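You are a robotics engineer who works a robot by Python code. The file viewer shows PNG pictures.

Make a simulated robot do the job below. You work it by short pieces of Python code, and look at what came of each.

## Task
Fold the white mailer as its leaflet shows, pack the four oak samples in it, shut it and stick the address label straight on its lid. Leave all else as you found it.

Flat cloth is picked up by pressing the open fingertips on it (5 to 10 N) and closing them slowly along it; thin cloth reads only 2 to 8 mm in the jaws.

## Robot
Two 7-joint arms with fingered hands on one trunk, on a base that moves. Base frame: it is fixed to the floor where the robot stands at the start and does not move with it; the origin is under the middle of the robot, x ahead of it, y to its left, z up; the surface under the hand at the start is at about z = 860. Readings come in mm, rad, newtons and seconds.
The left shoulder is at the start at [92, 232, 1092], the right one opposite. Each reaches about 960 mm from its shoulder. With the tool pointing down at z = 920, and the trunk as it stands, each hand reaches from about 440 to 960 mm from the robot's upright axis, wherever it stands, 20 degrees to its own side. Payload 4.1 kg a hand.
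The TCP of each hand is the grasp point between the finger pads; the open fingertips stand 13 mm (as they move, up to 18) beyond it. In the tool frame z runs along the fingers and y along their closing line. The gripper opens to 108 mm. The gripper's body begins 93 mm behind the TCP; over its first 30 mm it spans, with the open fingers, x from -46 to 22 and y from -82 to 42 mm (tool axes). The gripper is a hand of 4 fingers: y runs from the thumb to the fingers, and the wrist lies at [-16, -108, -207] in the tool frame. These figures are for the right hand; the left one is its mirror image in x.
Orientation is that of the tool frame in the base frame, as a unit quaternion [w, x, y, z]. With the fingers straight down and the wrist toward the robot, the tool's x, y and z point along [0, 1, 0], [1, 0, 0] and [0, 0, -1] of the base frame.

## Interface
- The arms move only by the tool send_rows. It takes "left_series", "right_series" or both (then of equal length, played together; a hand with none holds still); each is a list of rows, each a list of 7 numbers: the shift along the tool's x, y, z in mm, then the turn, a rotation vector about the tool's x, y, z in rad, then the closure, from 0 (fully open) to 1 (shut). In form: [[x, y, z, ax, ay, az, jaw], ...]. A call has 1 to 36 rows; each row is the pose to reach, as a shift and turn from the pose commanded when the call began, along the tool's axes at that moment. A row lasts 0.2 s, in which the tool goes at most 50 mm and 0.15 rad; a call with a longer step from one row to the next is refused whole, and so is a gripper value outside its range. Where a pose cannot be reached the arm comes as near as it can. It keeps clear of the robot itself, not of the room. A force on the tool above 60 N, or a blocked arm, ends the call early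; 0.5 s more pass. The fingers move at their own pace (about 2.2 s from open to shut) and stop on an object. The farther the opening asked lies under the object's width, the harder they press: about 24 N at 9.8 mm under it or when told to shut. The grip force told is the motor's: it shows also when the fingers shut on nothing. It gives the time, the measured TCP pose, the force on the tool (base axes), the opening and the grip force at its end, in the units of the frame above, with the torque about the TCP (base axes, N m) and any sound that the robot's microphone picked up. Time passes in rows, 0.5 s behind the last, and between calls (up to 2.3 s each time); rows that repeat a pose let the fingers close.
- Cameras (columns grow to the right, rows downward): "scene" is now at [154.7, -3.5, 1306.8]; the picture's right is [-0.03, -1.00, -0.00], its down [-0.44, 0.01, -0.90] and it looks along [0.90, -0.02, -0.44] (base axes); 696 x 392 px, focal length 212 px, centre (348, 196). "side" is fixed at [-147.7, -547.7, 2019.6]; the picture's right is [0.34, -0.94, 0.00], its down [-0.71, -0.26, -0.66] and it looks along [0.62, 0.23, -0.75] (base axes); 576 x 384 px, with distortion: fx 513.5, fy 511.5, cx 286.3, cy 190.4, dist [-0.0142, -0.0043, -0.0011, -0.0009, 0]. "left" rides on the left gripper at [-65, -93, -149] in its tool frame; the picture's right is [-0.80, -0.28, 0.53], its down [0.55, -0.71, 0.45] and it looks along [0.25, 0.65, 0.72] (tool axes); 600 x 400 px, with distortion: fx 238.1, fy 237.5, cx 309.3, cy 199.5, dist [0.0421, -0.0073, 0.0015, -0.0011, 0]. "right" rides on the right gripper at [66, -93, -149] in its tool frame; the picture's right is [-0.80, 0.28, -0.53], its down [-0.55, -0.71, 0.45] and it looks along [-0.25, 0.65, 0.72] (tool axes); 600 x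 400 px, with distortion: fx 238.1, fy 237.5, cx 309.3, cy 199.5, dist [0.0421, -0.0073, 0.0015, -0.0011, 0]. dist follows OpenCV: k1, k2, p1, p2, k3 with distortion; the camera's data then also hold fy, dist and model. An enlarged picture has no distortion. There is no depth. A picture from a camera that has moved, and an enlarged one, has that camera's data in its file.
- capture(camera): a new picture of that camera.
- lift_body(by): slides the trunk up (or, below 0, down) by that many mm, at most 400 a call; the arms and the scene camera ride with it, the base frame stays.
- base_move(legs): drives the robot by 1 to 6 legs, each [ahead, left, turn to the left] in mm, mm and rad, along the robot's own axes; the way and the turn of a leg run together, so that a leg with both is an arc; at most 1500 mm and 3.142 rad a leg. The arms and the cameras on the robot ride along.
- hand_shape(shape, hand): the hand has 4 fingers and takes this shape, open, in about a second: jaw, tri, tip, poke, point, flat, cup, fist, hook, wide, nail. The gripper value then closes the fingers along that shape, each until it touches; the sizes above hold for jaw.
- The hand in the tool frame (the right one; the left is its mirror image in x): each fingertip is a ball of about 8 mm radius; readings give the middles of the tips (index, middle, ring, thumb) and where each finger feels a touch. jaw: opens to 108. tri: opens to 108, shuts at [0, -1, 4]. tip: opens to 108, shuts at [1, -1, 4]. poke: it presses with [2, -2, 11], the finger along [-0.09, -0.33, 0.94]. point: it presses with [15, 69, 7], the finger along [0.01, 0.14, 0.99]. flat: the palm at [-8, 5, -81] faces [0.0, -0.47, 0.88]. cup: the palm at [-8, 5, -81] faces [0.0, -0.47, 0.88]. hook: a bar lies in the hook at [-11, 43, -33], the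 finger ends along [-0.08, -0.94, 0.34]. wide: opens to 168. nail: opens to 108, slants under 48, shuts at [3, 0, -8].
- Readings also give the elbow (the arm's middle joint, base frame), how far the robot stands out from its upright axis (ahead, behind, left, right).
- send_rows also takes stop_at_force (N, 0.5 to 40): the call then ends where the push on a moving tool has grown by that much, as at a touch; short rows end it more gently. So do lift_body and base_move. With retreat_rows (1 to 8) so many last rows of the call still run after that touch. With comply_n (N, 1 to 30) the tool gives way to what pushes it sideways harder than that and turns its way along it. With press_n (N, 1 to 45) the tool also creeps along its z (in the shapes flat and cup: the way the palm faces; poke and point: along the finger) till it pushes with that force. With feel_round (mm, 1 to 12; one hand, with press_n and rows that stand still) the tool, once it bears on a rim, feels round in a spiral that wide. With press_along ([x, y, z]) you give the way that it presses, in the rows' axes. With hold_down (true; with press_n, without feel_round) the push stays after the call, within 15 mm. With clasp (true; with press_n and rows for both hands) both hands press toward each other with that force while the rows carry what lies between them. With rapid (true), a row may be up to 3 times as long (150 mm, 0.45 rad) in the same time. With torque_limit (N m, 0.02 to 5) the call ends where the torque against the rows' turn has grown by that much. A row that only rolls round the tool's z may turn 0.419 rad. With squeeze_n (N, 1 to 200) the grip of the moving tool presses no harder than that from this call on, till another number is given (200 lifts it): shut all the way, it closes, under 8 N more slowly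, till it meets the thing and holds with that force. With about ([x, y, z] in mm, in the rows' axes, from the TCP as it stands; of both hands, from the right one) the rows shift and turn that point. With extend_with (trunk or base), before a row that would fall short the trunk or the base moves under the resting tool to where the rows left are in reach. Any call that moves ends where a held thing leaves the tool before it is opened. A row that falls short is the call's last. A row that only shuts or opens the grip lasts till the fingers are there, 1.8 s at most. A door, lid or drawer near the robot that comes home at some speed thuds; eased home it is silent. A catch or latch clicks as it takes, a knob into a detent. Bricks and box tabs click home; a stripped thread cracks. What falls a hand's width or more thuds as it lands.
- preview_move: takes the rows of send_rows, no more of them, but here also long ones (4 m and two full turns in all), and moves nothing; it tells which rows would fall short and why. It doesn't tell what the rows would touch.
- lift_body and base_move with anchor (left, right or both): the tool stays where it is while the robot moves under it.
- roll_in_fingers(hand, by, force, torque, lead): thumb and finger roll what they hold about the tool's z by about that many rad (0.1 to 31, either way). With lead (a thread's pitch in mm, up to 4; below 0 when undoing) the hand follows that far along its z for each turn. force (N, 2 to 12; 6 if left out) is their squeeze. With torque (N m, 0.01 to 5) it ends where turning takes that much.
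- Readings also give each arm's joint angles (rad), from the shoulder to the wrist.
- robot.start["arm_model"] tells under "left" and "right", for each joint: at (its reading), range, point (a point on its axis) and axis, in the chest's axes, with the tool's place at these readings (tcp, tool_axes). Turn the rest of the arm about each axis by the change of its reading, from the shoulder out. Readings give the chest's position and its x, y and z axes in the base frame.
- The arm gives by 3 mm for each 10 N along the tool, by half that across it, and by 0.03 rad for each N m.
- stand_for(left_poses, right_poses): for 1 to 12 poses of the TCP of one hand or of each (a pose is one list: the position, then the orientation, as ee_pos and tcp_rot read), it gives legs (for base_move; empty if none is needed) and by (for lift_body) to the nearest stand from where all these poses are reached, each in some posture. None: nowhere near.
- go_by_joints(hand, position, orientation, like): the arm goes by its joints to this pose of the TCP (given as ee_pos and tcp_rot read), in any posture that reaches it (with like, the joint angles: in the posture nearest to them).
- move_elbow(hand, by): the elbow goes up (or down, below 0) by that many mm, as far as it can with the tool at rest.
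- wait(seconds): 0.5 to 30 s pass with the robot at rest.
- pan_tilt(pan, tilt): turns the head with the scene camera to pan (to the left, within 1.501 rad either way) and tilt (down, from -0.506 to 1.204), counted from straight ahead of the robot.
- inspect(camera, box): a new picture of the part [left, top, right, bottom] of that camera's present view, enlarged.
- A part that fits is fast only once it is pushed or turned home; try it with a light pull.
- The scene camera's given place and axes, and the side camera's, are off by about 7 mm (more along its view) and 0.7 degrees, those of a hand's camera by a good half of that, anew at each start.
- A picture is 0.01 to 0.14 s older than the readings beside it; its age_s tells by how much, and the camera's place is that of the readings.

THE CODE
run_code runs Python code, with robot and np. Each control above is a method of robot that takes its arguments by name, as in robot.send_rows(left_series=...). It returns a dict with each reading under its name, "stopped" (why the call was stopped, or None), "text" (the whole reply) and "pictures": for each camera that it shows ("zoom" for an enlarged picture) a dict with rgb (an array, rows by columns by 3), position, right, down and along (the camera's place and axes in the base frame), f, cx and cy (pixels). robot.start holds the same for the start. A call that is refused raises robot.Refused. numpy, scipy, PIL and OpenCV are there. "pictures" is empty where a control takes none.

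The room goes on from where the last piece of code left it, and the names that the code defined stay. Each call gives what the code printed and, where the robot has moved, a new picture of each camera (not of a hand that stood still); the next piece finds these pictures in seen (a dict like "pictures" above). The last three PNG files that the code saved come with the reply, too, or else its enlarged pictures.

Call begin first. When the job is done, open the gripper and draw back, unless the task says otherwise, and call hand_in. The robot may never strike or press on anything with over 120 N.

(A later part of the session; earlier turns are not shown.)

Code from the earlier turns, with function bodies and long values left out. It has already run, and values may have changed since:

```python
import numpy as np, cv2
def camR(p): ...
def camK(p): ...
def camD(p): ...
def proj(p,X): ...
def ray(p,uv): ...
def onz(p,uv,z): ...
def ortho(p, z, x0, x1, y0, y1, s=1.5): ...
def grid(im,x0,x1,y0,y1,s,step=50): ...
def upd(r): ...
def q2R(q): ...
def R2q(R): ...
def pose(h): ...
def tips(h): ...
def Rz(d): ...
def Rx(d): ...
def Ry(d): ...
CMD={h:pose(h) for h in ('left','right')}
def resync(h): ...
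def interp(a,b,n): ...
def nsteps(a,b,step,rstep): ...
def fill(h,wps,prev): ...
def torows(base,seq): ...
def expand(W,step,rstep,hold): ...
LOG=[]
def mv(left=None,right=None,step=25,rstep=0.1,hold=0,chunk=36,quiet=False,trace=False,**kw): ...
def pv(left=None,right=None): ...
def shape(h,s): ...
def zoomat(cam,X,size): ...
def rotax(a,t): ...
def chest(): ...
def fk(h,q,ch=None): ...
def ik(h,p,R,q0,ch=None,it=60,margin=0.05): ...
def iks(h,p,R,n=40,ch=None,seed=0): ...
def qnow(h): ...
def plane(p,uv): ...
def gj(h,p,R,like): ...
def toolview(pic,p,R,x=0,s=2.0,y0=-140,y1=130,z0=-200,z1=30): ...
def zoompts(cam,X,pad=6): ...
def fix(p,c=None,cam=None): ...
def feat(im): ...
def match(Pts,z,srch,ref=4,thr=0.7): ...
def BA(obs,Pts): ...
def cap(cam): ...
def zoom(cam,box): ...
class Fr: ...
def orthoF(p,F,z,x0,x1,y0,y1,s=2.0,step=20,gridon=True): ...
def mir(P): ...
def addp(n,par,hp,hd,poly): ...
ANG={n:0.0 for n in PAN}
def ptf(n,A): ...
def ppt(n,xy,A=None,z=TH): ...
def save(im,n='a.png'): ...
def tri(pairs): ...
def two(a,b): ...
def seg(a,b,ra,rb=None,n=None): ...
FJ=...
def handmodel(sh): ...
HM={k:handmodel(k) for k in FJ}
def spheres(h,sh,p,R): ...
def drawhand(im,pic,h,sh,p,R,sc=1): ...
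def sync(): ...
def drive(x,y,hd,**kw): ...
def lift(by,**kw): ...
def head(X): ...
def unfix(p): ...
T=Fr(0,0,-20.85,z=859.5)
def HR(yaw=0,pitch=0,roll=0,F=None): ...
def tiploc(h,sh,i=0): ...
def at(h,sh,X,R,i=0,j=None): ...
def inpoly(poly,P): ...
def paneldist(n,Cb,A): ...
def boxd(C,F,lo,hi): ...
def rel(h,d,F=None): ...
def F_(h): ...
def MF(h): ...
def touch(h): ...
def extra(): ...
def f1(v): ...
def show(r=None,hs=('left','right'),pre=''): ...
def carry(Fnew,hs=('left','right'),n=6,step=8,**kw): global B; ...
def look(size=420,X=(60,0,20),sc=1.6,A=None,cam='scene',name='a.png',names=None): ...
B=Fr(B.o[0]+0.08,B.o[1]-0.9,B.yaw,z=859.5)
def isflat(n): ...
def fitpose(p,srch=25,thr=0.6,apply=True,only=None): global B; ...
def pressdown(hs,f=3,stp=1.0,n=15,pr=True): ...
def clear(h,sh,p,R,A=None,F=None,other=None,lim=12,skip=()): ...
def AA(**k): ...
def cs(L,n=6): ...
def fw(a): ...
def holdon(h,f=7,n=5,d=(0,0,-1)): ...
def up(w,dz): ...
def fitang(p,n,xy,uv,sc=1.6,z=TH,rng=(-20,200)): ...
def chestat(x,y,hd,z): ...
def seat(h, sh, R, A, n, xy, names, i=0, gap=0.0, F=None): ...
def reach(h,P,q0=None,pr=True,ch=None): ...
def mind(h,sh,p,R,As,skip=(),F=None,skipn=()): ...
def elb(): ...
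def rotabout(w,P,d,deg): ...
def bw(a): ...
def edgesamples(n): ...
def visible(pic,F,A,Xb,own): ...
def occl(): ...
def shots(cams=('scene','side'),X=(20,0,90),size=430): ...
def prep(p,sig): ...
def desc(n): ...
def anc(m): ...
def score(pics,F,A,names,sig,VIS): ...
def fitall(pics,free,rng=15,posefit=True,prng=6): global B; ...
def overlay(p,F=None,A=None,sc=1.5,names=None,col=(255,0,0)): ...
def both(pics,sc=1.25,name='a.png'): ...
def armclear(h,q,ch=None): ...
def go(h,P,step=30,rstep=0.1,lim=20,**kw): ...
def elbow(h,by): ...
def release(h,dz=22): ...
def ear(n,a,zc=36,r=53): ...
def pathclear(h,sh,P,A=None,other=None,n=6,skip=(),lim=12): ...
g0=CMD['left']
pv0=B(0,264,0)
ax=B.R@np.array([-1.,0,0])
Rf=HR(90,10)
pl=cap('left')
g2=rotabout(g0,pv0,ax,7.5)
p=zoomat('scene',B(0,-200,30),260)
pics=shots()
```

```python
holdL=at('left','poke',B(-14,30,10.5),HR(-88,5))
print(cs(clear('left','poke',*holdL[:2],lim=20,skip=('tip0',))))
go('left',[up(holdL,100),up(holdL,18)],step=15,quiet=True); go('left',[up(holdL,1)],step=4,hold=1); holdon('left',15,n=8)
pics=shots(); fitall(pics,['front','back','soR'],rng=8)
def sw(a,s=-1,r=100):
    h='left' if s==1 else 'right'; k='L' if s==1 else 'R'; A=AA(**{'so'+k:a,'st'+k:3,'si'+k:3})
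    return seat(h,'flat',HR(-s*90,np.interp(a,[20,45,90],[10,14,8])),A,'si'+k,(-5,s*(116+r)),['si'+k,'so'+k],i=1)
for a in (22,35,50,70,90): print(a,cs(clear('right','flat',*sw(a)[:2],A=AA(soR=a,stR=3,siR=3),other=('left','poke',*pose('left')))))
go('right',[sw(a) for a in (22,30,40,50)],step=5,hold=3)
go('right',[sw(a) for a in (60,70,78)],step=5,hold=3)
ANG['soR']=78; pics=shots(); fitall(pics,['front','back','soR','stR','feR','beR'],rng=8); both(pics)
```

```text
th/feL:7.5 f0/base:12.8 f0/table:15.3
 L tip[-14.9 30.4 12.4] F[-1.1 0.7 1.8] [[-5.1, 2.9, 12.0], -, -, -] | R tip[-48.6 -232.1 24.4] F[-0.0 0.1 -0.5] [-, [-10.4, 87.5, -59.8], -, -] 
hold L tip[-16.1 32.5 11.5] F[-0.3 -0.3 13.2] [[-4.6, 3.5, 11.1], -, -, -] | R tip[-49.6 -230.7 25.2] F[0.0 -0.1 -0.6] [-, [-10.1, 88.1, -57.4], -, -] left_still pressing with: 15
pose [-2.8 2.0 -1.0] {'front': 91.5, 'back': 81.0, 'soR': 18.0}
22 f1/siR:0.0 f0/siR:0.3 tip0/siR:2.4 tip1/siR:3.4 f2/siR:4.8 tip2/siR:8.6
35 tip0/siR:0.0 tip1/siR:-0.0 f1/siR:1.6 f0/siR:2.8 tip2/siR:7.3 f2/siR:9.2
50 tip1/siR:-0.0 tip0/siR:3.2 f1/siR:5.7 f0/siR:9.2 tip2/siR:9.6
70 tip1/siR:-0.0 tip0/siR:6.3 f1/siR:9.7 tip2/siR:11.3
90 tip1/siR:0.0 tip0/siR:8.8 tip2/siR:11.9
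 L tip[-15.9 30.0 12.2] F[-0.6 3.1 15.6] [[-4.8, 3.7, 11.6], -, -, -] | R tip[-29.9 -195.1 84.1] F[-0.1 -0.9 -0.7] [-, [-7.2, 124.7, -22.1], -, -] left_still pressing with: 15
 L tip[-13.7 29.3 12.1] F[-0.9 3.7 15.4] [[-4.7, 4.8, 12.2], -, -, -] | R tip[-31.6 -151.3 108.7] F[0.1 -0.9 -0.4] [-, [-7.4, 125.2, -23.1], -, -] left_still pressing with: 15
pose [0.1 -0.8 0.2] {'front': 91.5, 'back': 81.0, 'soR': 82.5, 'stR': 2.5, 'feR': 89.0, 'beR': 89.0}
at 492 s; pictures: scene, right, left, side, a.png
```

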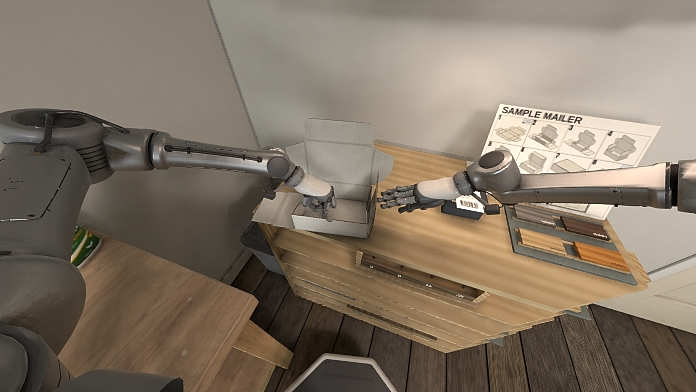

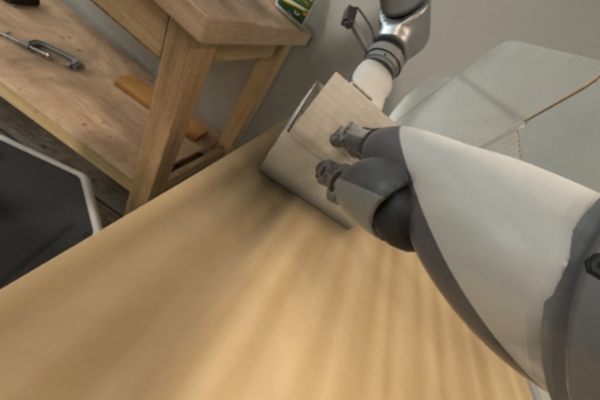

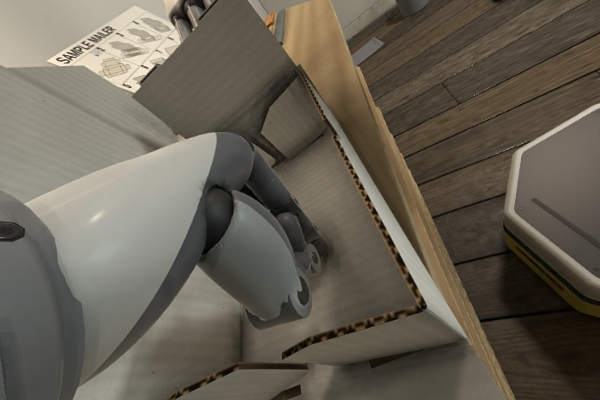

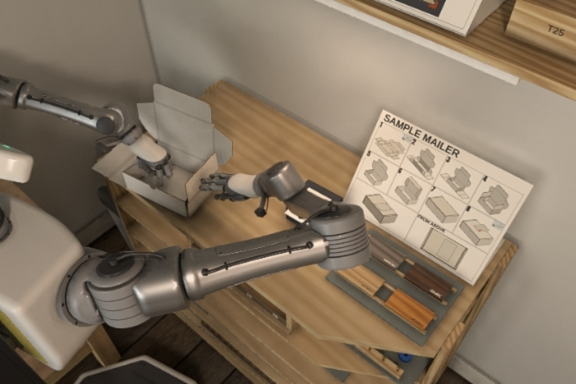

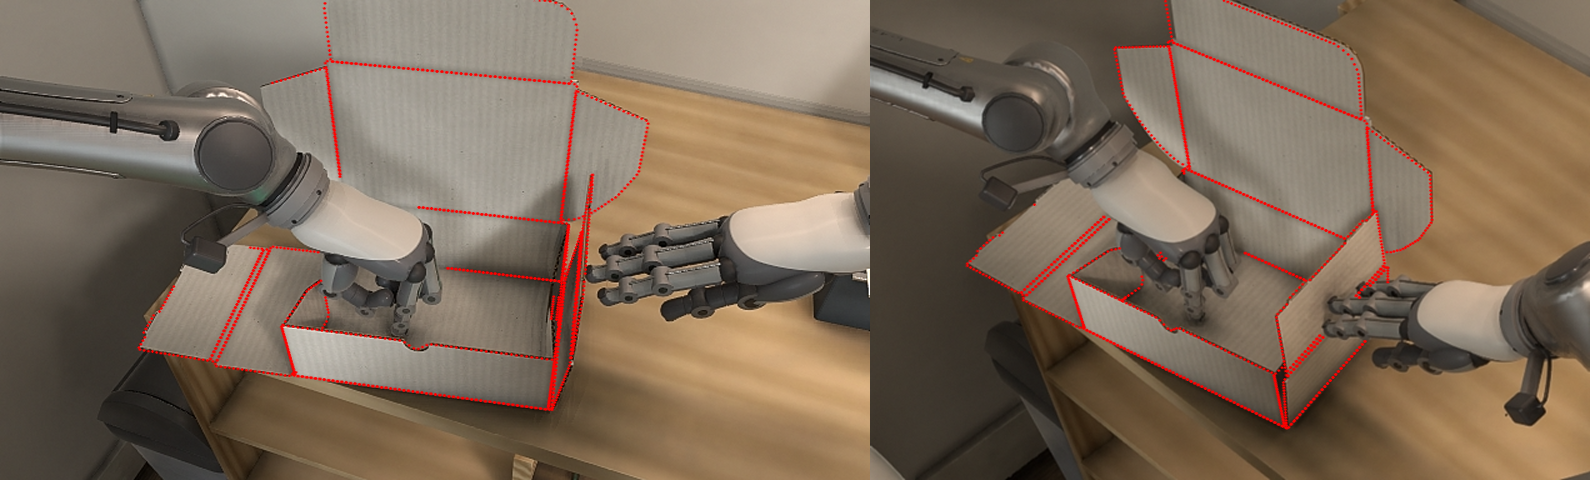

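```python
ANG.update(feR=96,beR=96)
go('right',[sw(86)],step=4,hold=4)
go('right',[sw(70),sw(50),sw(38)],step=8,quiet=True)
go('right',[rel('right',[0,-50,70])],step=15,quiet=True); shape('right','jaw')
ANG['soR']=57; pics=shots(); fitall(pics,['front','back','soR','stR','feR','beR'],rng=8); both(pics)
for j in np.arange(0.1,1,0.1):
    k='jaw%.1f'%j; FJ[k]=(np.array(FJ['jaw'],float)*(1-j)+np.array(FJ['jaw1'],float)*j).tolist(); HM[k]=handmodel(k)
def jk(j): return 'jaw' if j<0.05 else ('jaw1' if j>0.95 else 'jaw%.1f'%j)
def rollA(phi,k,so=90):
    st=min(max(phi*0.5,phi-12),90); return AA(**{'so'+k:so,'st'+k:st,'si'+k:phi-st})
def ro(phi,s=-1,so=90,r=47,j=None):
    h='left' if s==1 else 'right'; k='L' if s==1 else 'R'; A=rollA(phi,k,so)
    if j is None: j=float(np.round(np.interp(phi,[80,110,135,150,165],[0,0.2,0.5,0.6,0.7]),1))
    R=HR(-s*90,np.interp(phi+so-90,[-35,0,45,90,120],[25,25,18,8,0]))
    w=seat(h,jk(j),R,A,'si'+k,(0,s*(194.5+r)),['si'+k],i=1); return (w[0],w[1],j)
for so,phi in ((50,0),(70,4),(90,5),(90,30),(90,60),(90,90),(90,110),(90,135),(90,150),(90,165)):
    w=ro(phi,so=so); C,r_,tg=spheres('right',jk(w[2]),*w[:2])
    print(so,phi,w[2],f1(B.inv(w[0])),cs(clear('right',jk(w[2]),*w[:2],A=rollA(phi,'R',so),other=('left','poke',*pose('left')),lim=10),7))
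```

```text
L tip[-14.0 30.3 12.6] F[-0.6 3.2 15.9] [[-5.3, 4.2, 12.1], -, -, -] | R tip[-31.1 -137.5 111.6] F[0.1 -0.9 0.4] [-, [-6.8, 123.2, -19.7], -, -] left_still pressing with: 15
pose [-0.3 0.7 -0.1] {'front': 91.0, 'back': 81.0, 'soR': 59.0, 'stR': -3.5, 'feR': 88.5, 'beR': 97.0}
50 0 0.0 [-10.5 -270.2 62.0] f1/siR:0.1 tip1/siR:1.6 f2/siR:3.3 tip2/siR:4.3
70 4 0.0 [-10.5 -223.5 95.0] f1/siR:0.0 tip1/siR:0.5 tip2/siR:0.8 tip0/siR:2.0 f2/siR:3.1 f0/siR:9.6
90 5 0.0 [-10.5 -179.3 105.7] tip1/siR:-0.0 tip2/siR:1.2 tip0/siR:1.3 f1/siR:6.5 f2/siR:9.6
90 30 0.0 [-10.5 -158.3 107.1] tip1/siR:0.0 tip0/siR:1.4 tip2/siR:2.5
90 60 0.0 [-10.5 -136.3 97.4] tip1/siR:-0.0 tip0/siR:1.3 tip2/siR:3.5
90 90 0.1 [-10.5 -119.5 80.1] tip1/siR:-0.0 tip0/siR:0.9 tip2/siR:3.9
90 110 0.2 [-10.4 -113.7 67.6] tip1/siR:-0.0 tip0/siR:0.5 tip2/siR:3.8 f0/siR:9.3
90 135 0.5 [-10.3 -70.7 84.7] tip3/siR:0.0 tip3/stR:0.1 tip3/soR:4.4 f1/other:8.2
90 150 0.6 [-10.2 -63.6 66.7] f1/other:-1.7 tip3/siR:-0.0 tip3/stR:6.7 th/siR:7.6 tip1/other:7.7 f2/other:8.1 th/stR:8.1
90 165 0.7 [-10.2 -67.5 46.4] tip3/siR:0.0 th/siR:0.7 th/stR:1.9 f1/other:3.2 tip3/stR:7.2 th/soR:7.3 th/feR:9.6
at 501 s; pictures: scene, right, side, a.png
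```

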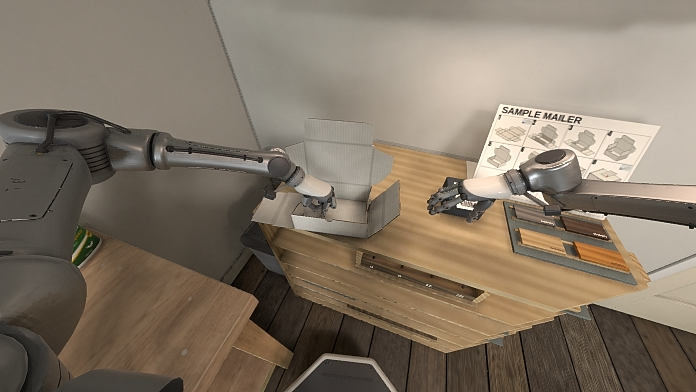

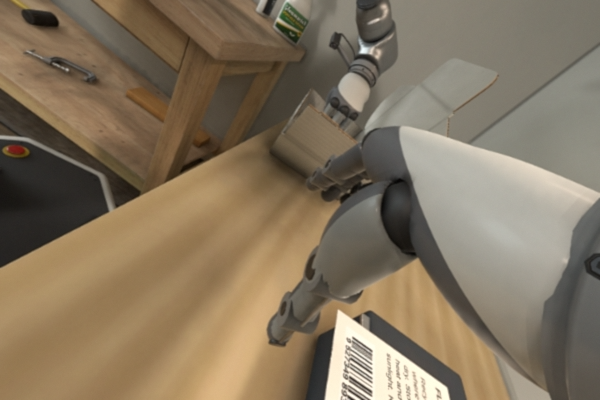

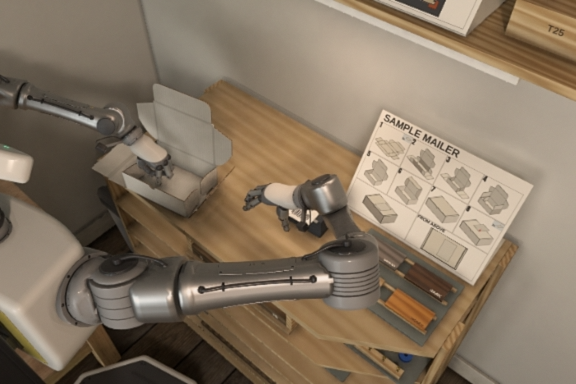

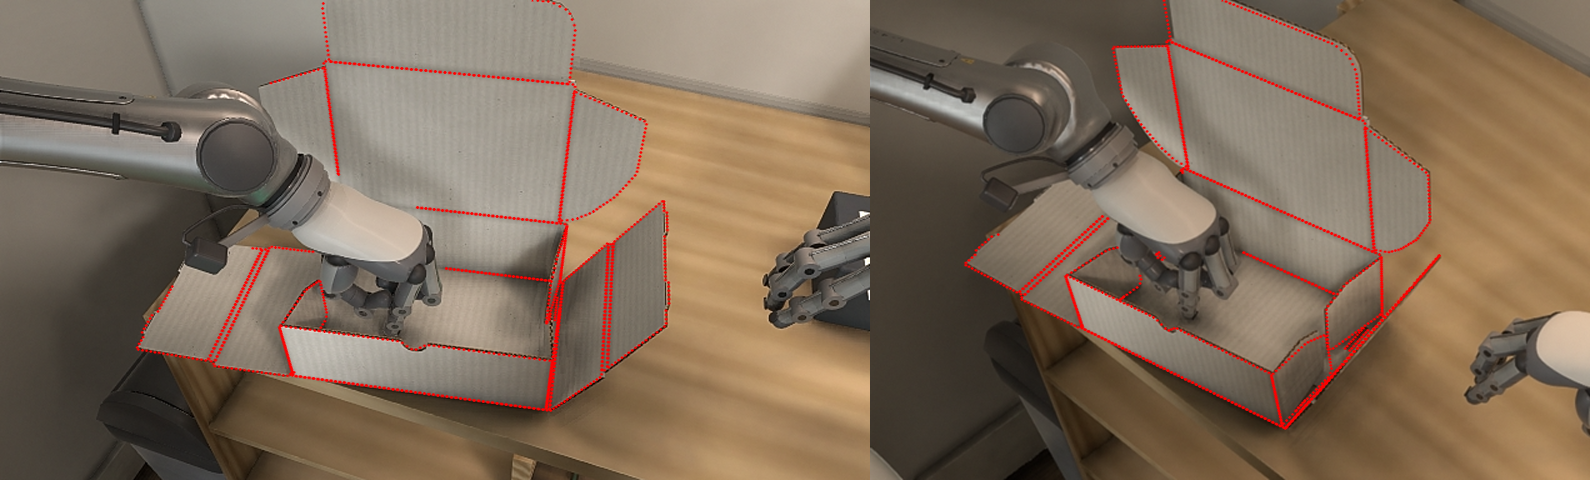

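```python
def ro(phi,s=-1,so=90,r=47,j=None,off=8.5):
    h='left' if s==1 else 'right'; k='L' if s==1 else 'R'; A=rollA(phi,k,so)
    if j is None: j=float(np.round(np.interp(phi,[80,110,135,150,165],[0,0.2,0.4,0.5,0.7]),1))
    R=HR(-s*90,np.interp(phi+so-90,[-35,0,45,90,120],[25,25,18,8,0]))
    return at(h,jk(j),B(ppt('si'+k,(0,s*(194.5+r),-off),A)[0]),R,i=1,j=j)
for so,phi in ((45,0),(70,4),(90,5),(90,60),(90,90),(90,110),(90,135),(90,150),(90,165)):
    w=ro(phi,so=so)
    print(so,phi,w[2],f1(B.inv(w[0])),cs(clear('right',jk(w[2]),*w[:2],A=rollA(phi,'R',so),other=('left','poke',*pose('left')),lim=10),9))
w=ro(0,so=52,off=25); pathclear('right','jaw',[up(w,15),w],lim=20)
go('right',[up(w,15),w],step=12,hold=1)
go('right',[ro(0,so=60),ro(2,so=70),ro(3,so=80),ro(4,so=89)],step=5,hold=3)
for ph in ((15,30),(45,60),(75,90)): go('right',[ro(x) for x in ph],step=4,hold=3)
ANG.update(rollA(90,'R')); pics=shots(); fitall(pics,['front','back','soR','stR','siR'],rng=8); both(pics)
```

```text
45 0 0.0 [-10.5 -269.8 60.6] f1/siR:-8.5 f2/siR:-8.3 tip1/siR:-8.0 tip2/siR:-7.8 tip0/siR:1.0 f0/siR:2.1
70 4 0.0 [-10.5 -223.1 95.1] f1/siR:-0.4 tip1/siR:0.1 tip2/siR:0.4 tip0/siR:1.6 f2/siR:2.7 f0/siR:9.2
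90 5 0.0 [-10.5 -179.8 105.7] tip1/siR:0.5 tip2/siR:1.7 tip0/siR:1.8 f1/siR:7.0
90 60 0.0 [-10.5 -136.6 97.9] tip1/siR:0.5 tip0/siR:1.8 tip2/siR:4.0
90 90 0.1 [-10.5 -119.5 80.6] tip1/siR:0.5 tip0/siR:1.4 tip2/siR:4.4
90 110 0.2 [-10.4 -113.5 68.1] tip1/siR:0.5 tip0/siR:1.0 tip2/siR:4.3 f0/siR:9.8
90 135 0.4 [-10.3 -109.9 51.0] tip1/siR:0.5 tip0/siR:0.6 tip2/siR:3.5 f0/siR:6.2
90 150 0.5 [-10.2 -112.7 41.5] tip0/siR:0.4 tip1/siR:0.5 tip2/siR:2.8 f0/siR:3.6
90 165 0.7 [-10.1 -112.2 34.4] tip0/siR:0.3 tip1/siR:0.5 tip2/siR:1.7 f0/siR:1.8 tip2/beR:8.4 tip1/beR:9.7
  leg f1/siR:19.0 tip1/siR:19.5
  leg f1/siR:19.8
 L tip[-13.8 26.9 11.9] F[-0.5 2.9 14.9] [[-5.6, 7.0, 12.8], -, -, -] | R tip[-20.7 -215.1 84.7] F[-1.0 0.4 -0.2] - left_still pressing with: 15
 L tip[-12.9 26.5 10.8] F[1.1 -1.2 16.0] [[-5.2, 4.3, 12.4], -, -, -] | R tip[-21.3 -126.3 128.1] F[0.0 -0.9 -0.2] [-, [-10.1, 68.2, 8.0], -, -] left_still pressing with: 15
 L tip[-14.0 29.2 10.4] F[1.8 -3.7 14.2] [[-5.8, 1.6, 10.9], -, -, -] | R tip[-21.2 -101.0 128.8] F[-0.6 -2.2 0.3] [-, [-13.6, 65.7, 12.7], -, -] left_still pressing with: 15
 L tip[-15.1 34.3 12.1] F[-1.1 -2.5 15.6] [[-7.4, -5.1, 8.9], -, -, -] | R tip[-20.3 -76.9 114.3] F[0.4 -1.5 1.0] [-, [-12.1, 65.4, 11.8], -, -] left_still pressing with: 15
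 L tip[-15.2 34.3 13.6] F[-0.4 -5.8 14.1] [[-7.0, -5.6, 8.6], -, -, -] | R tip[-20.4 -63.3 86.8] F[0.2 0.0 1.4] [-, [-11.0, 57.5, 13.3], -, -] w98.0 g0.1 left_still pressing with: 15
pose [1.1 -3.9 0.3] {'front': 91.5, 'back': 81.0, 'soR': 89.5, 'stR': 64.5, 'siR': 23.5}
at 517 s; pictures: scene, right, left, side, a.png
```

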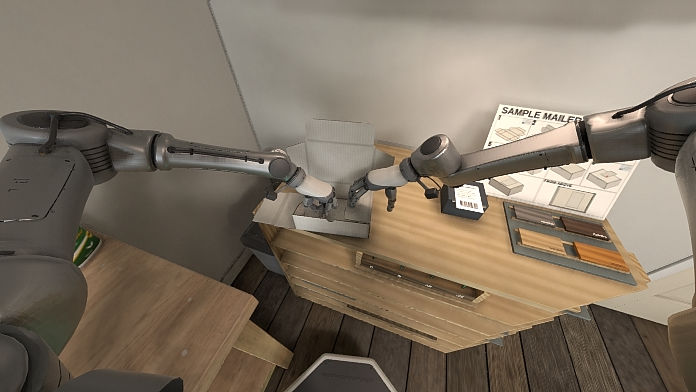

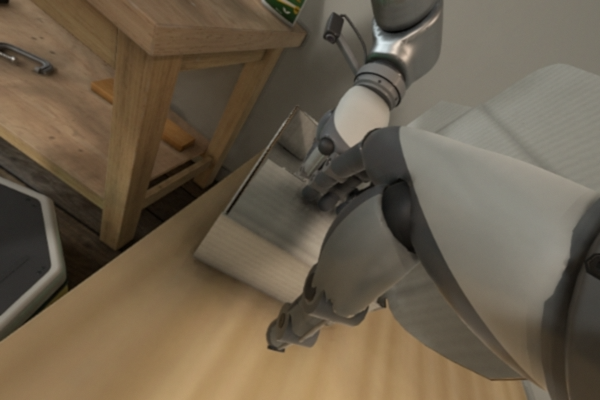

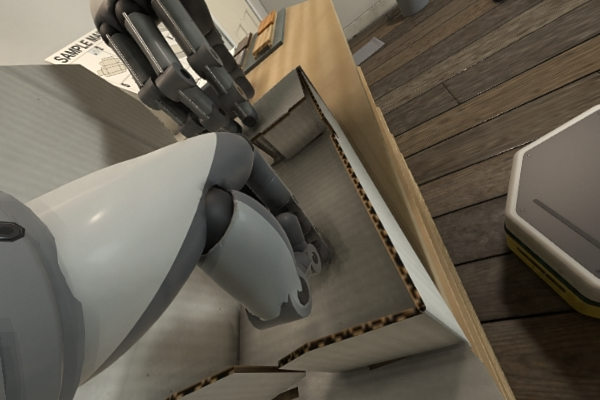

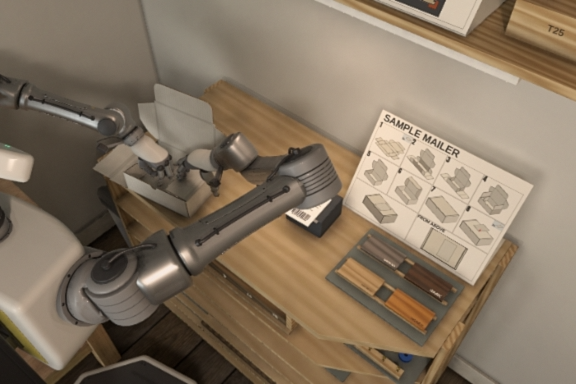

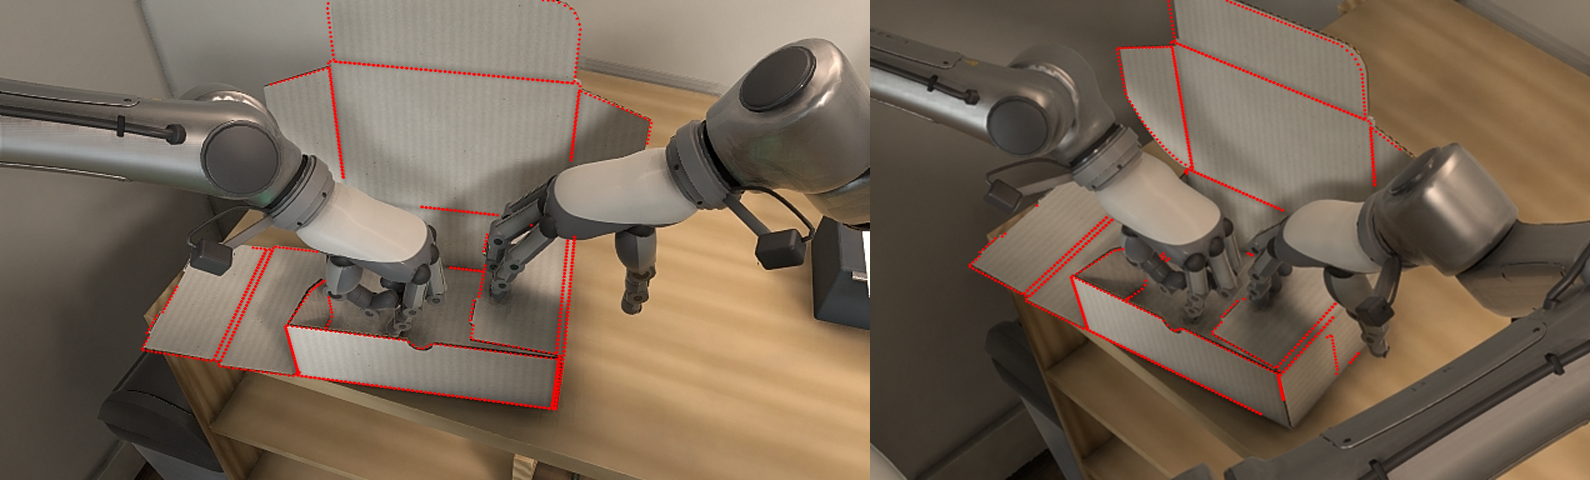

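```python
for ph in (100,110,122,135): go('right',[ro(ph)],step=3,hold=4)
ANG.update(rollA(135,'R')); pics=shots(); fitall(pics,['front','back','soR','stR','siR'],rng=8); both(pics,name='b.png')
p=zoomat('left',B(-20,-95,45),170); save(p['rgb'])
```

```text
L tip[-16.9 44.6 11.5] F[-1.2 -3.1 15.6] [[-7.2, -8.2, 8.1], -, -, -] | R tip[-20.4 -62.1 79.0] F[0.1 0.7 1.8] [-, [-10.9, 57.4, 13.3], -, -] w98.0 g0.1 left_still pressing with: 15
 L tip[-18.0 44.3 13.5] F[-1.4 -1.0 15.0] [[-6.6, -8.4, 8.4], -, -, -] | R tip[-20.0 -62.3 70.1] F[-0.3 0.5 3.6] [-, [-8.5, 52.0, 12.5], -, -] w87.0 g0.0 left_still pressing with: 15
 L tip[-16.5 43.8 13.0] F[-1.8 0.3 14.9] [[-6.4, -7.4, 7.7], -, -, -] | R tip[-19.3 -62.9 59.6] F[-0.2 0.8 2.0] [-, [-7.5, 46.0, 13.4], -, -] w77.6 g0.0 left_still pressing with: 15
 L tip[-16.5 43.9 13.0] F[-1.8 0.4 15.2] [[-6.7, -8.0, 7.7], -, -, -] | R tip[-20.3 -70.4 50.2] F[-0.4 1.3 1.1] [[8.6, 34.8, 10.1], [-4.4, 39.0, 11.6], -, -] w64.6 g0.0 left_still pressing with: 15
pose [0.2 0.3 0.0] {'front': 91.0, 'back': 83.0, 'soR': 86.5, 'stR': 87.5, 'siR': 52.0}
at 524 s; pictures: scene, right, left, side, b.png, a.png
```

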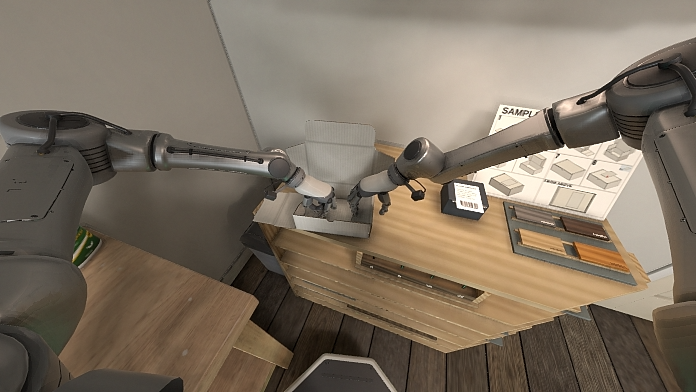

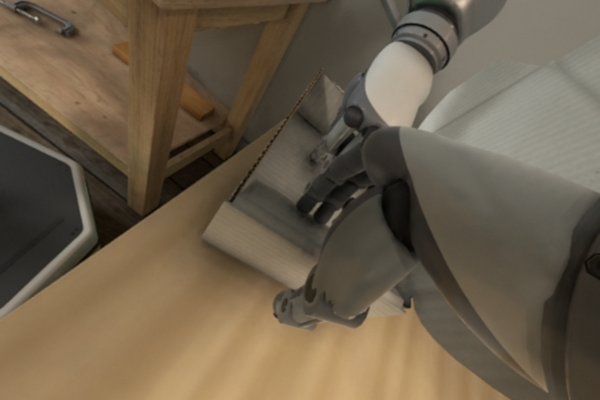

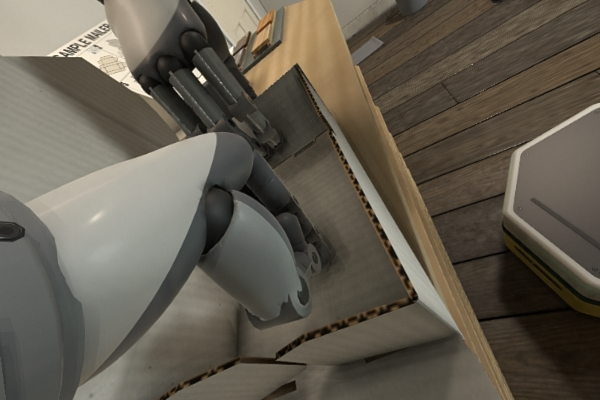

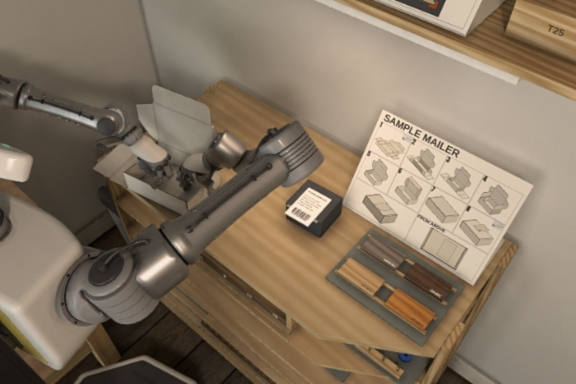

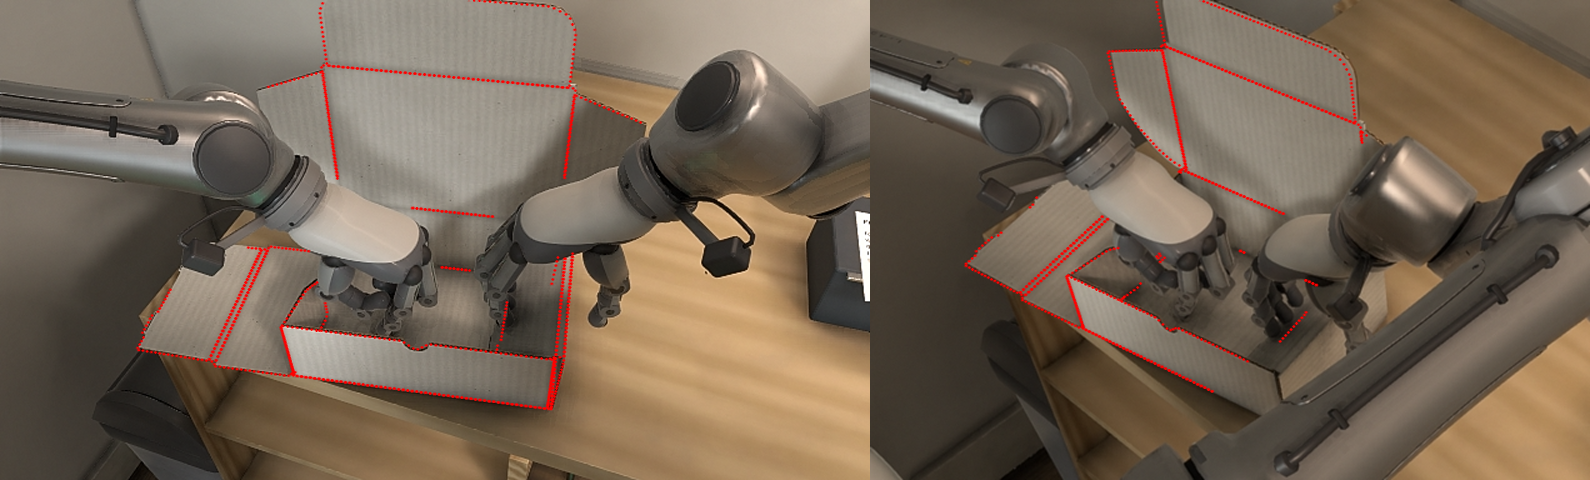

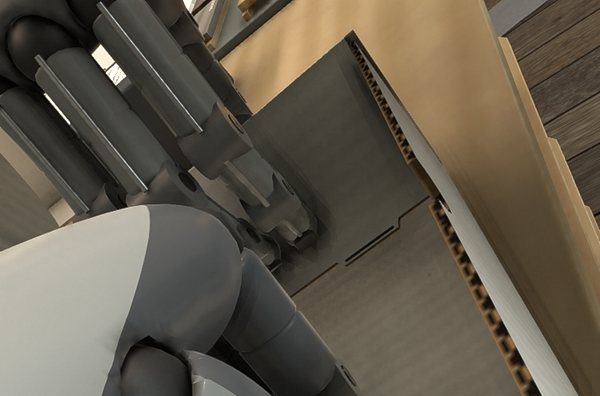

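```python
elb()
for ph in (145,155,165): go('right',[ro(ph)],step=3,hold=4)
w=(B(-10,-113,28),HR(90,0))
mv(right=[w+(0.8,)],step=3,hold=4,squeeze_n=12)
mv(right=[w+(0.88,)],step=3,hold=4)
mv(right=[w+(1.0,)],step=3,hold=8)
p=zoomat('left',B(-20,-105,25),150); save(p['rgb'])
```

```text
elbows T [318. 707. 367.] [ 581. -113.  466.] [ 1.279  1.023 -1.557  1.927  1.904 -0.559 -0.726] [ 1.705  0.801 -2.183  1.74  -0.281  0.281  1.707]
 L tip[-16.8 43.7 13.1] F[-2.1 0.9 14.8] [[-7.4, -7.3, 8.6], -, -, -] | R tip[-20.2 -73.7 44.5] F[-0.1 1.7 1.1] [[9.0, 29.7, 8.9], [-6.5, 32.9, 10.4], -, -] w54.7 g0.0 left_still pressing with: 15
 L tip[-16.8 43.7 13.1] F[-1.8 0.8 14.9] [[-6.3, -6.9, 8.3], -, -, -] | R tip[-18.6 -77.0 37.3] F[-0.1 1.9 0.5] [[9.1, 24.1, 7.5], [-9.5, 24.4, 8.8], -, -] w42.7 g0.0 left_still pressing with: 15
 L tip[-16.8 43.6 13.1] F[-1.8 0.7 15.2] [[-6.7, -6.9, 7.7], -, -, -] | R tip[-19.5 -85.8 31.9] F[-0.2 2.2 0.5] [[9.3, 17.7, 8.5], [-8.9, 18.5, 7.1], -, -] w29.7 g0.2 left_still pressing with: 15
 L tip[-16.0 42.8 13.5] F[-1.2 1.0 14.8] [[-7.7, -7.3, 8.2], -, -, -] | R tip[-18.5 -92.3 28.0] F[-0.9 2.2 5.8] [[8.4, 12.9, 4.9], [-9.8, 12.5, 5.1], [-27.7, 12.0, 2.1], [0.6, -8.8, 1.7]] w24.1 g7.4 left_still pressing with: 15
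 L tip[-15.9 42.7 13.5] F[-1.4 0.9 14.8] [[-7.3, -7.3, 7.7], -, -, -] | R tip[-18.7 -92.5 28.1] F[-0.7 2.3 6.4] [[9.0, 13.3, 4.8], [-9.7, 12.9, 5.4], [-28.3, 12.0, 1.8], [-0.2, -8.8, 2.1]] w22.2 g12.5 left_still pressing with: 15
 L tip[-15.9 42.7 13.5] F[-1.4 0.9 14.9] [[-7.3, -7.3, 7.7], -, -, -] | R tip[-18.6 -92.7 28.1] F[-0.5 2.2 6.2] [[9.3, 13.2, 4.0], [-8.2, 12.7, 4.6], [-28.6, 11.4, 1.3], [0.1, -8.4, 1.6]] w22.0 g12.4 left_still pressing with: 15
at 535 s; pictures: scene, right, side, a.png
```

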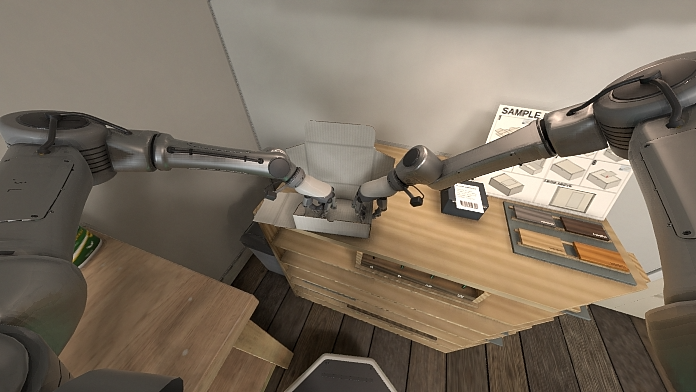

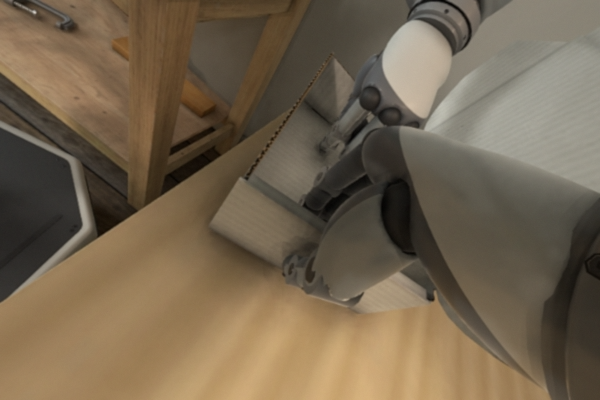

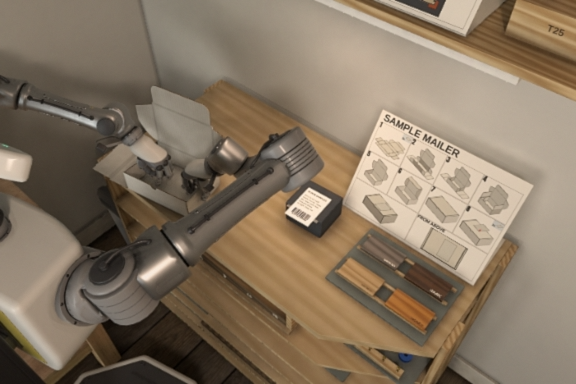

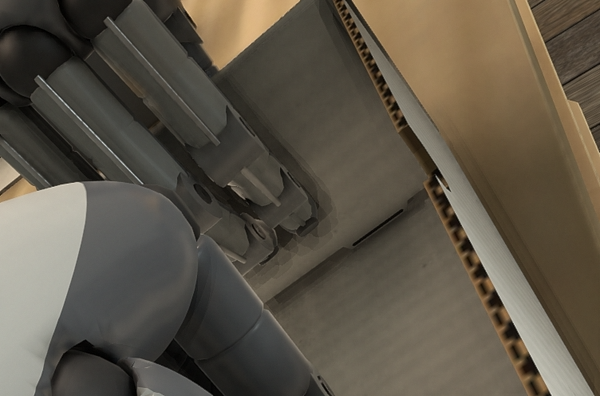

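```python
for dz in (1.5,1.5):
    mv(right=[rel('right',[0,0,dz])],hold=5)
mv(right=[(None,None,1.0)],hold=8,squeeze_n=18)
p=zoomat('left',B(-20,-105,25),150); save(p['rgb'])
```

```text
L tip[-15.9 42.6 13.5] F[-1.6 0.7 15.1] [[-6.8, -7.3, 8.3], -, -, -] | R tip[-18.8 -92.5 28.1] F[0.8 2.2 3.3] [[8.6, 13.2, 4.7], [-9.3, 13.1, 4.8], [-28.2, 11.9, 2.6], [-0.6, -9.1, 2.0]] w22.7 g12.2 left_still pressing with: 15
 L tip[-15.9 42.5 13.3] F[-2.0 0.7 15.0] [[-7.1, -6.9, 7.0], -, -, -] | R tip[-19.4 -93.8 30.7] F[0.0 2.6 -0.3] [[8.0, 12.1, 5.0], [-9.0, 11.9, 4.7], [-28.1, 10.9, 2.7], [0.1, -8.9, 1.7]] w22.6 g11.7 left_still pressing with: 15
 L tip[-17.7 42.5 12.5] F[-1.4 0.6 14.3] [[-7.6, -8.4, 8.5], -, -, -] | R tip[-15.9 -98.4 30.3] F[0.0 -0.5 -0.4] [[8.1, 7.8, 3.3], [-9.3, 8.1, 2.8], [-27.4, 8.1, 0.7], [0.0, -7.2, 2.1]] w17.6 g17.9 left_still pressing with: 15
at 541 s; pictures: scene, right, side, a.png
```

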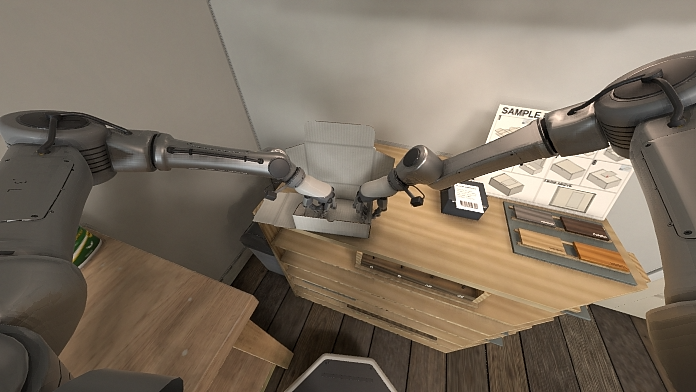

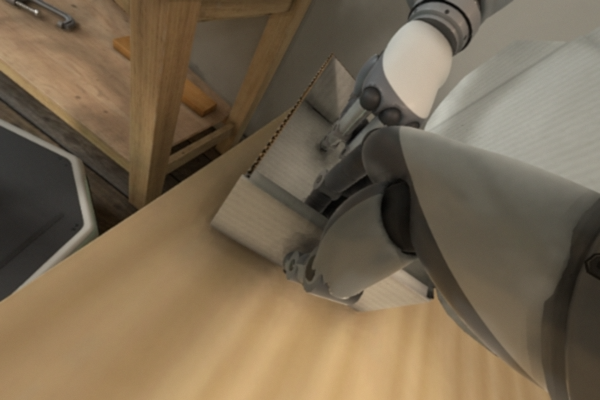

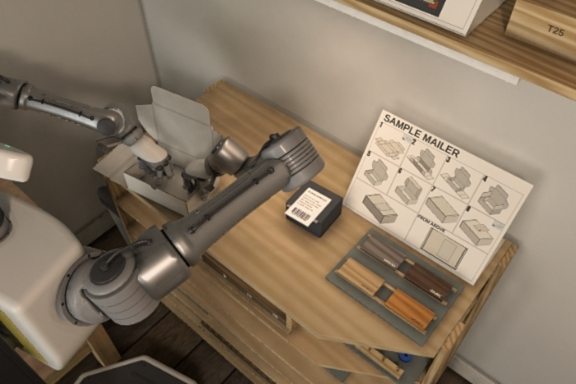

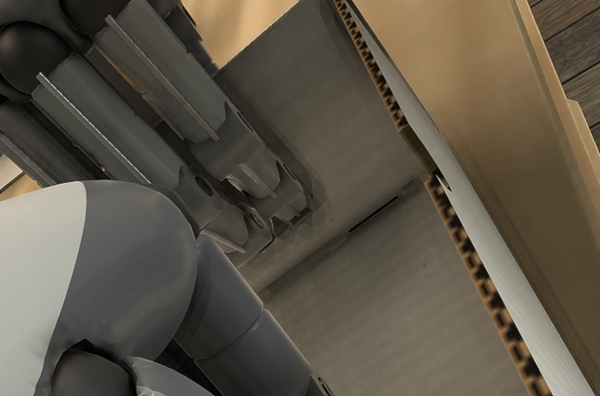

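```python
mv(right=[(None,None,1.0)],hold=8,squeeze_n=26)
mv(right=[rel('right',[0,0,1.0])],hold=6)
p=zoomat('left',B(-20,-105,25),150); save(p['rgb'])
```

```text
L tip[-16.4 42.2 12.6] F[-0.9 0.4 14.9] [[-6.6, -8.1, 8.5], -, -, -] | R tip[-18.0 -103.9 30.0] F[0.3 -3.8 -0.2] [[8.4, 4.6, 3.1], [-10.1, 4.5, 1.9], [-26.4, 4.8, -1.2], [0.7, -4.1, 0.7]] w11.9 g23.9 left_still pressing with: 15
 L tip[-16.0 43.9 13.5] F[0.2 1.3 14.3] [[-8.2, -9.0, 7.2], -, -, -] | R tip[-18.1 -104.0 30.3] F[0.6 -3.0 -2.5] [[8.8, 5.3, 3.1], [-8.8, 5.4, 1.3], [-26.4, 5.1, 0.0], [0.7, -3.4, 0.7]] w11.7 g24.0 left_still pressing with: 15
at 545 s; pictures: scene, right, side, a.png
```

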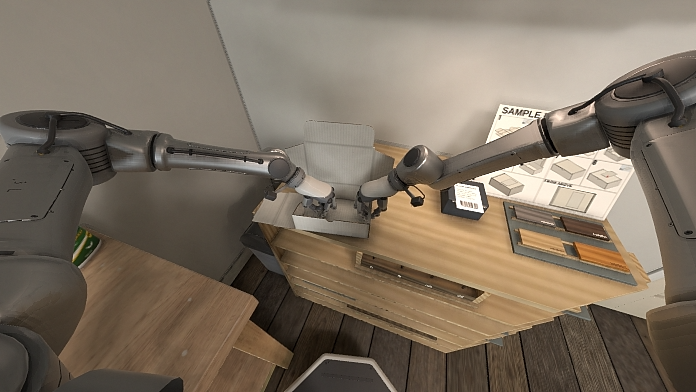

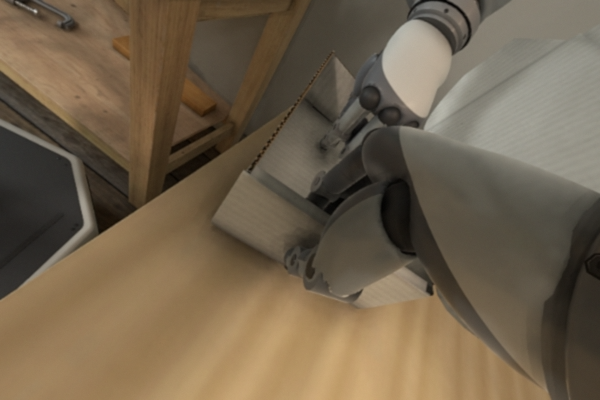

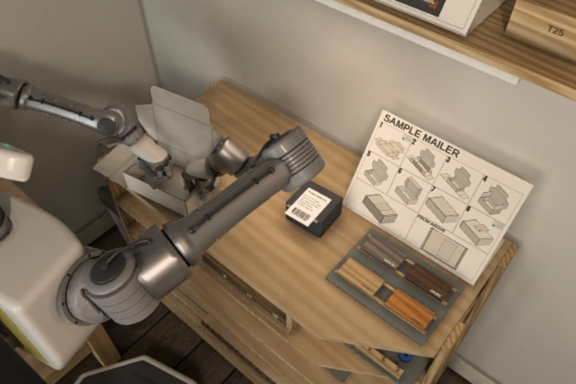

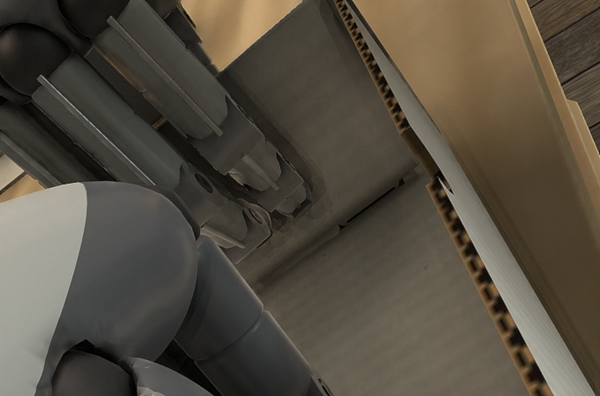

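```python
for dz in (-1.5,-1.5,-1.5):
    mv(right=[rel('right',[0,0,dz])],hold=5)
p=zoomat('left',B(-35,-108,8),70); save(p['rgb'])
print([l for t in LOG for l in t.split('\n') if 'sound' in l.lower() or 'click' in l.lower() or 'heard' in l.lower()])
```

```text
L tip[-16.1 44.3 13.5] F[0.2 1.1 14.9] [[-8.2, -9.2, 6.8], -, -, -] | R tip[-18.1 -103.9 30.2] F[0.8 -3.0 -1.0] [[8.2, 5.3, 3.3], [-9.2, 5.2, 2.3], [-27.0, 5.3, -0.8], [0.3, -3.6, 0.6]] w11.7 g24.4 left_still pressing with: 15
 L tip[-17.4 44.2 12.0] F[0.8 1.6 15.0] [[-7.0, -8.9, 8.4], -, -, -] | R tip[-18.1 -103.7 29.8] F[0.7 -4.0 3.5] [[8.6, 5.0, 2.7], [-9.1, 5.4, 2.1], [-26.8, 5.0, -1.0], [0.8, -5.2, 0.8]] w11.7 g24.0 left_still pressing with: 15
 L tip[-17.0 42.5 12.0] F[-1.2 1.9 13.8] [[-8.1, -9.1, 7.6], -, -, -] | R tip[-17.7 -103.2 30.0] F[0.6 -4.1 5.7] [[9.0, 4.5, 2.9], [-8.4, 5.4, 2.6], [-26.5, 4.7, -0.1], [1.0, -4.8, 1.5]] w12.1 g23.9 left_still pressing with: 15
[]
at 550 s; pictures: scene, side, a.png
```

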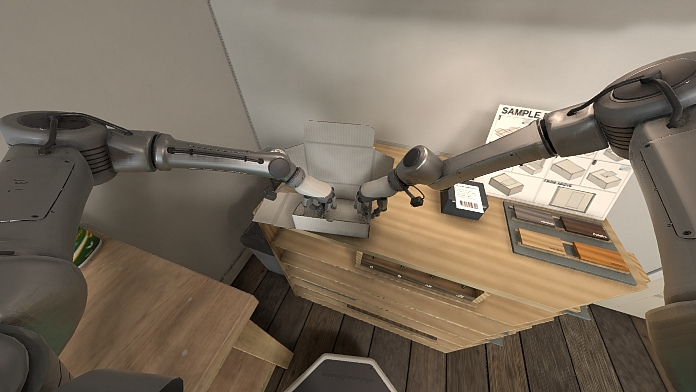

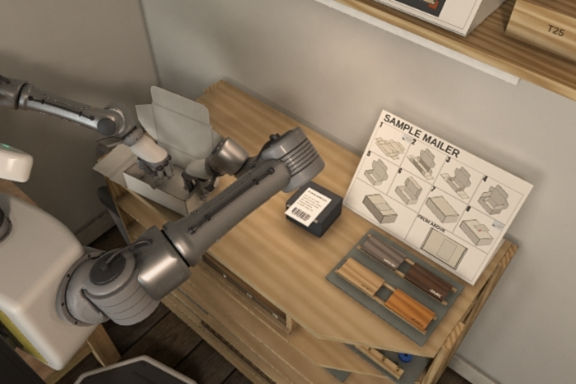

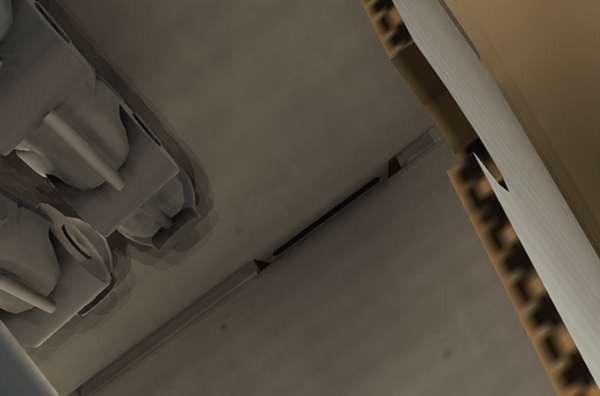

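```python
mv(right=[rel('right',[0,-2,2])],hold=2)
mv(right=[(None,None,0.82)],hold=5)
p=zoomat('left',B(-35,-108,8),70); save(p['rgb'],'b.png')
x=B.inv(CMD['right'][0]); mv(right=[(B(x[0],x[1],17),)],step=3,hold=2)
mv(right=[(None,None,1.0)],hold=10,squeeze_n=200)
p=zoomat('left',B(-35,-108,8),70); save(p['rgb'])
```

```text
L tip[-16.8 43.3 11.5] F[0.4 -0.2 15.1] [[-7.4, -8.6, 7.6], -, -, -] | R tip[-18.3 -104.5 29.4] F[1.0 0.1 2.4] [[9.1, 5.1, 3.4], [-10.0, 5.0, 2.1], [-27.5, 4.9, -1.3], [0.9, -4.6, 1.6]] w10.0 g24.2 left_still pressing with: 15
 L tip[-17.5 43.3 11.4] F[0.1 0.7 14.8] [[-8.2, -9.3, 7.4], -, -, -] | R tip[-20.3 -98.0 28.0] F[0.2 0.3 0.8] - w18.6 g0.1 left_still pressing with: 15
 L tip[-17.5 43.2 11.4] F[0.2 0.5 14.6] [[-7.2, -9.4, 7.3], -, -, -] | R tip[-19.2 -98.2 15.3] F[-0.1 -0.3 -0.1] - w18.6 g0.1 left_still pressing with: 15
 L tip[-17.5 43.4 11.5] F[-0.1 0.4 15.3] [[-6.7, -8.9, 7.2], -, -, -] | R tip[-16.5 -104.6 14.9] F[0.7 1.5 0.0] [[6.7, 4.7, 4.3], [-9.2, 4.5, 3.8], [-28.3, 4.6, 0.9], [1.4, -3.6, 2.5]] w4.7 g24.1 left_still pressing with: 15
at 559 s; pictures: scene, right, side, b.png, a.png
```

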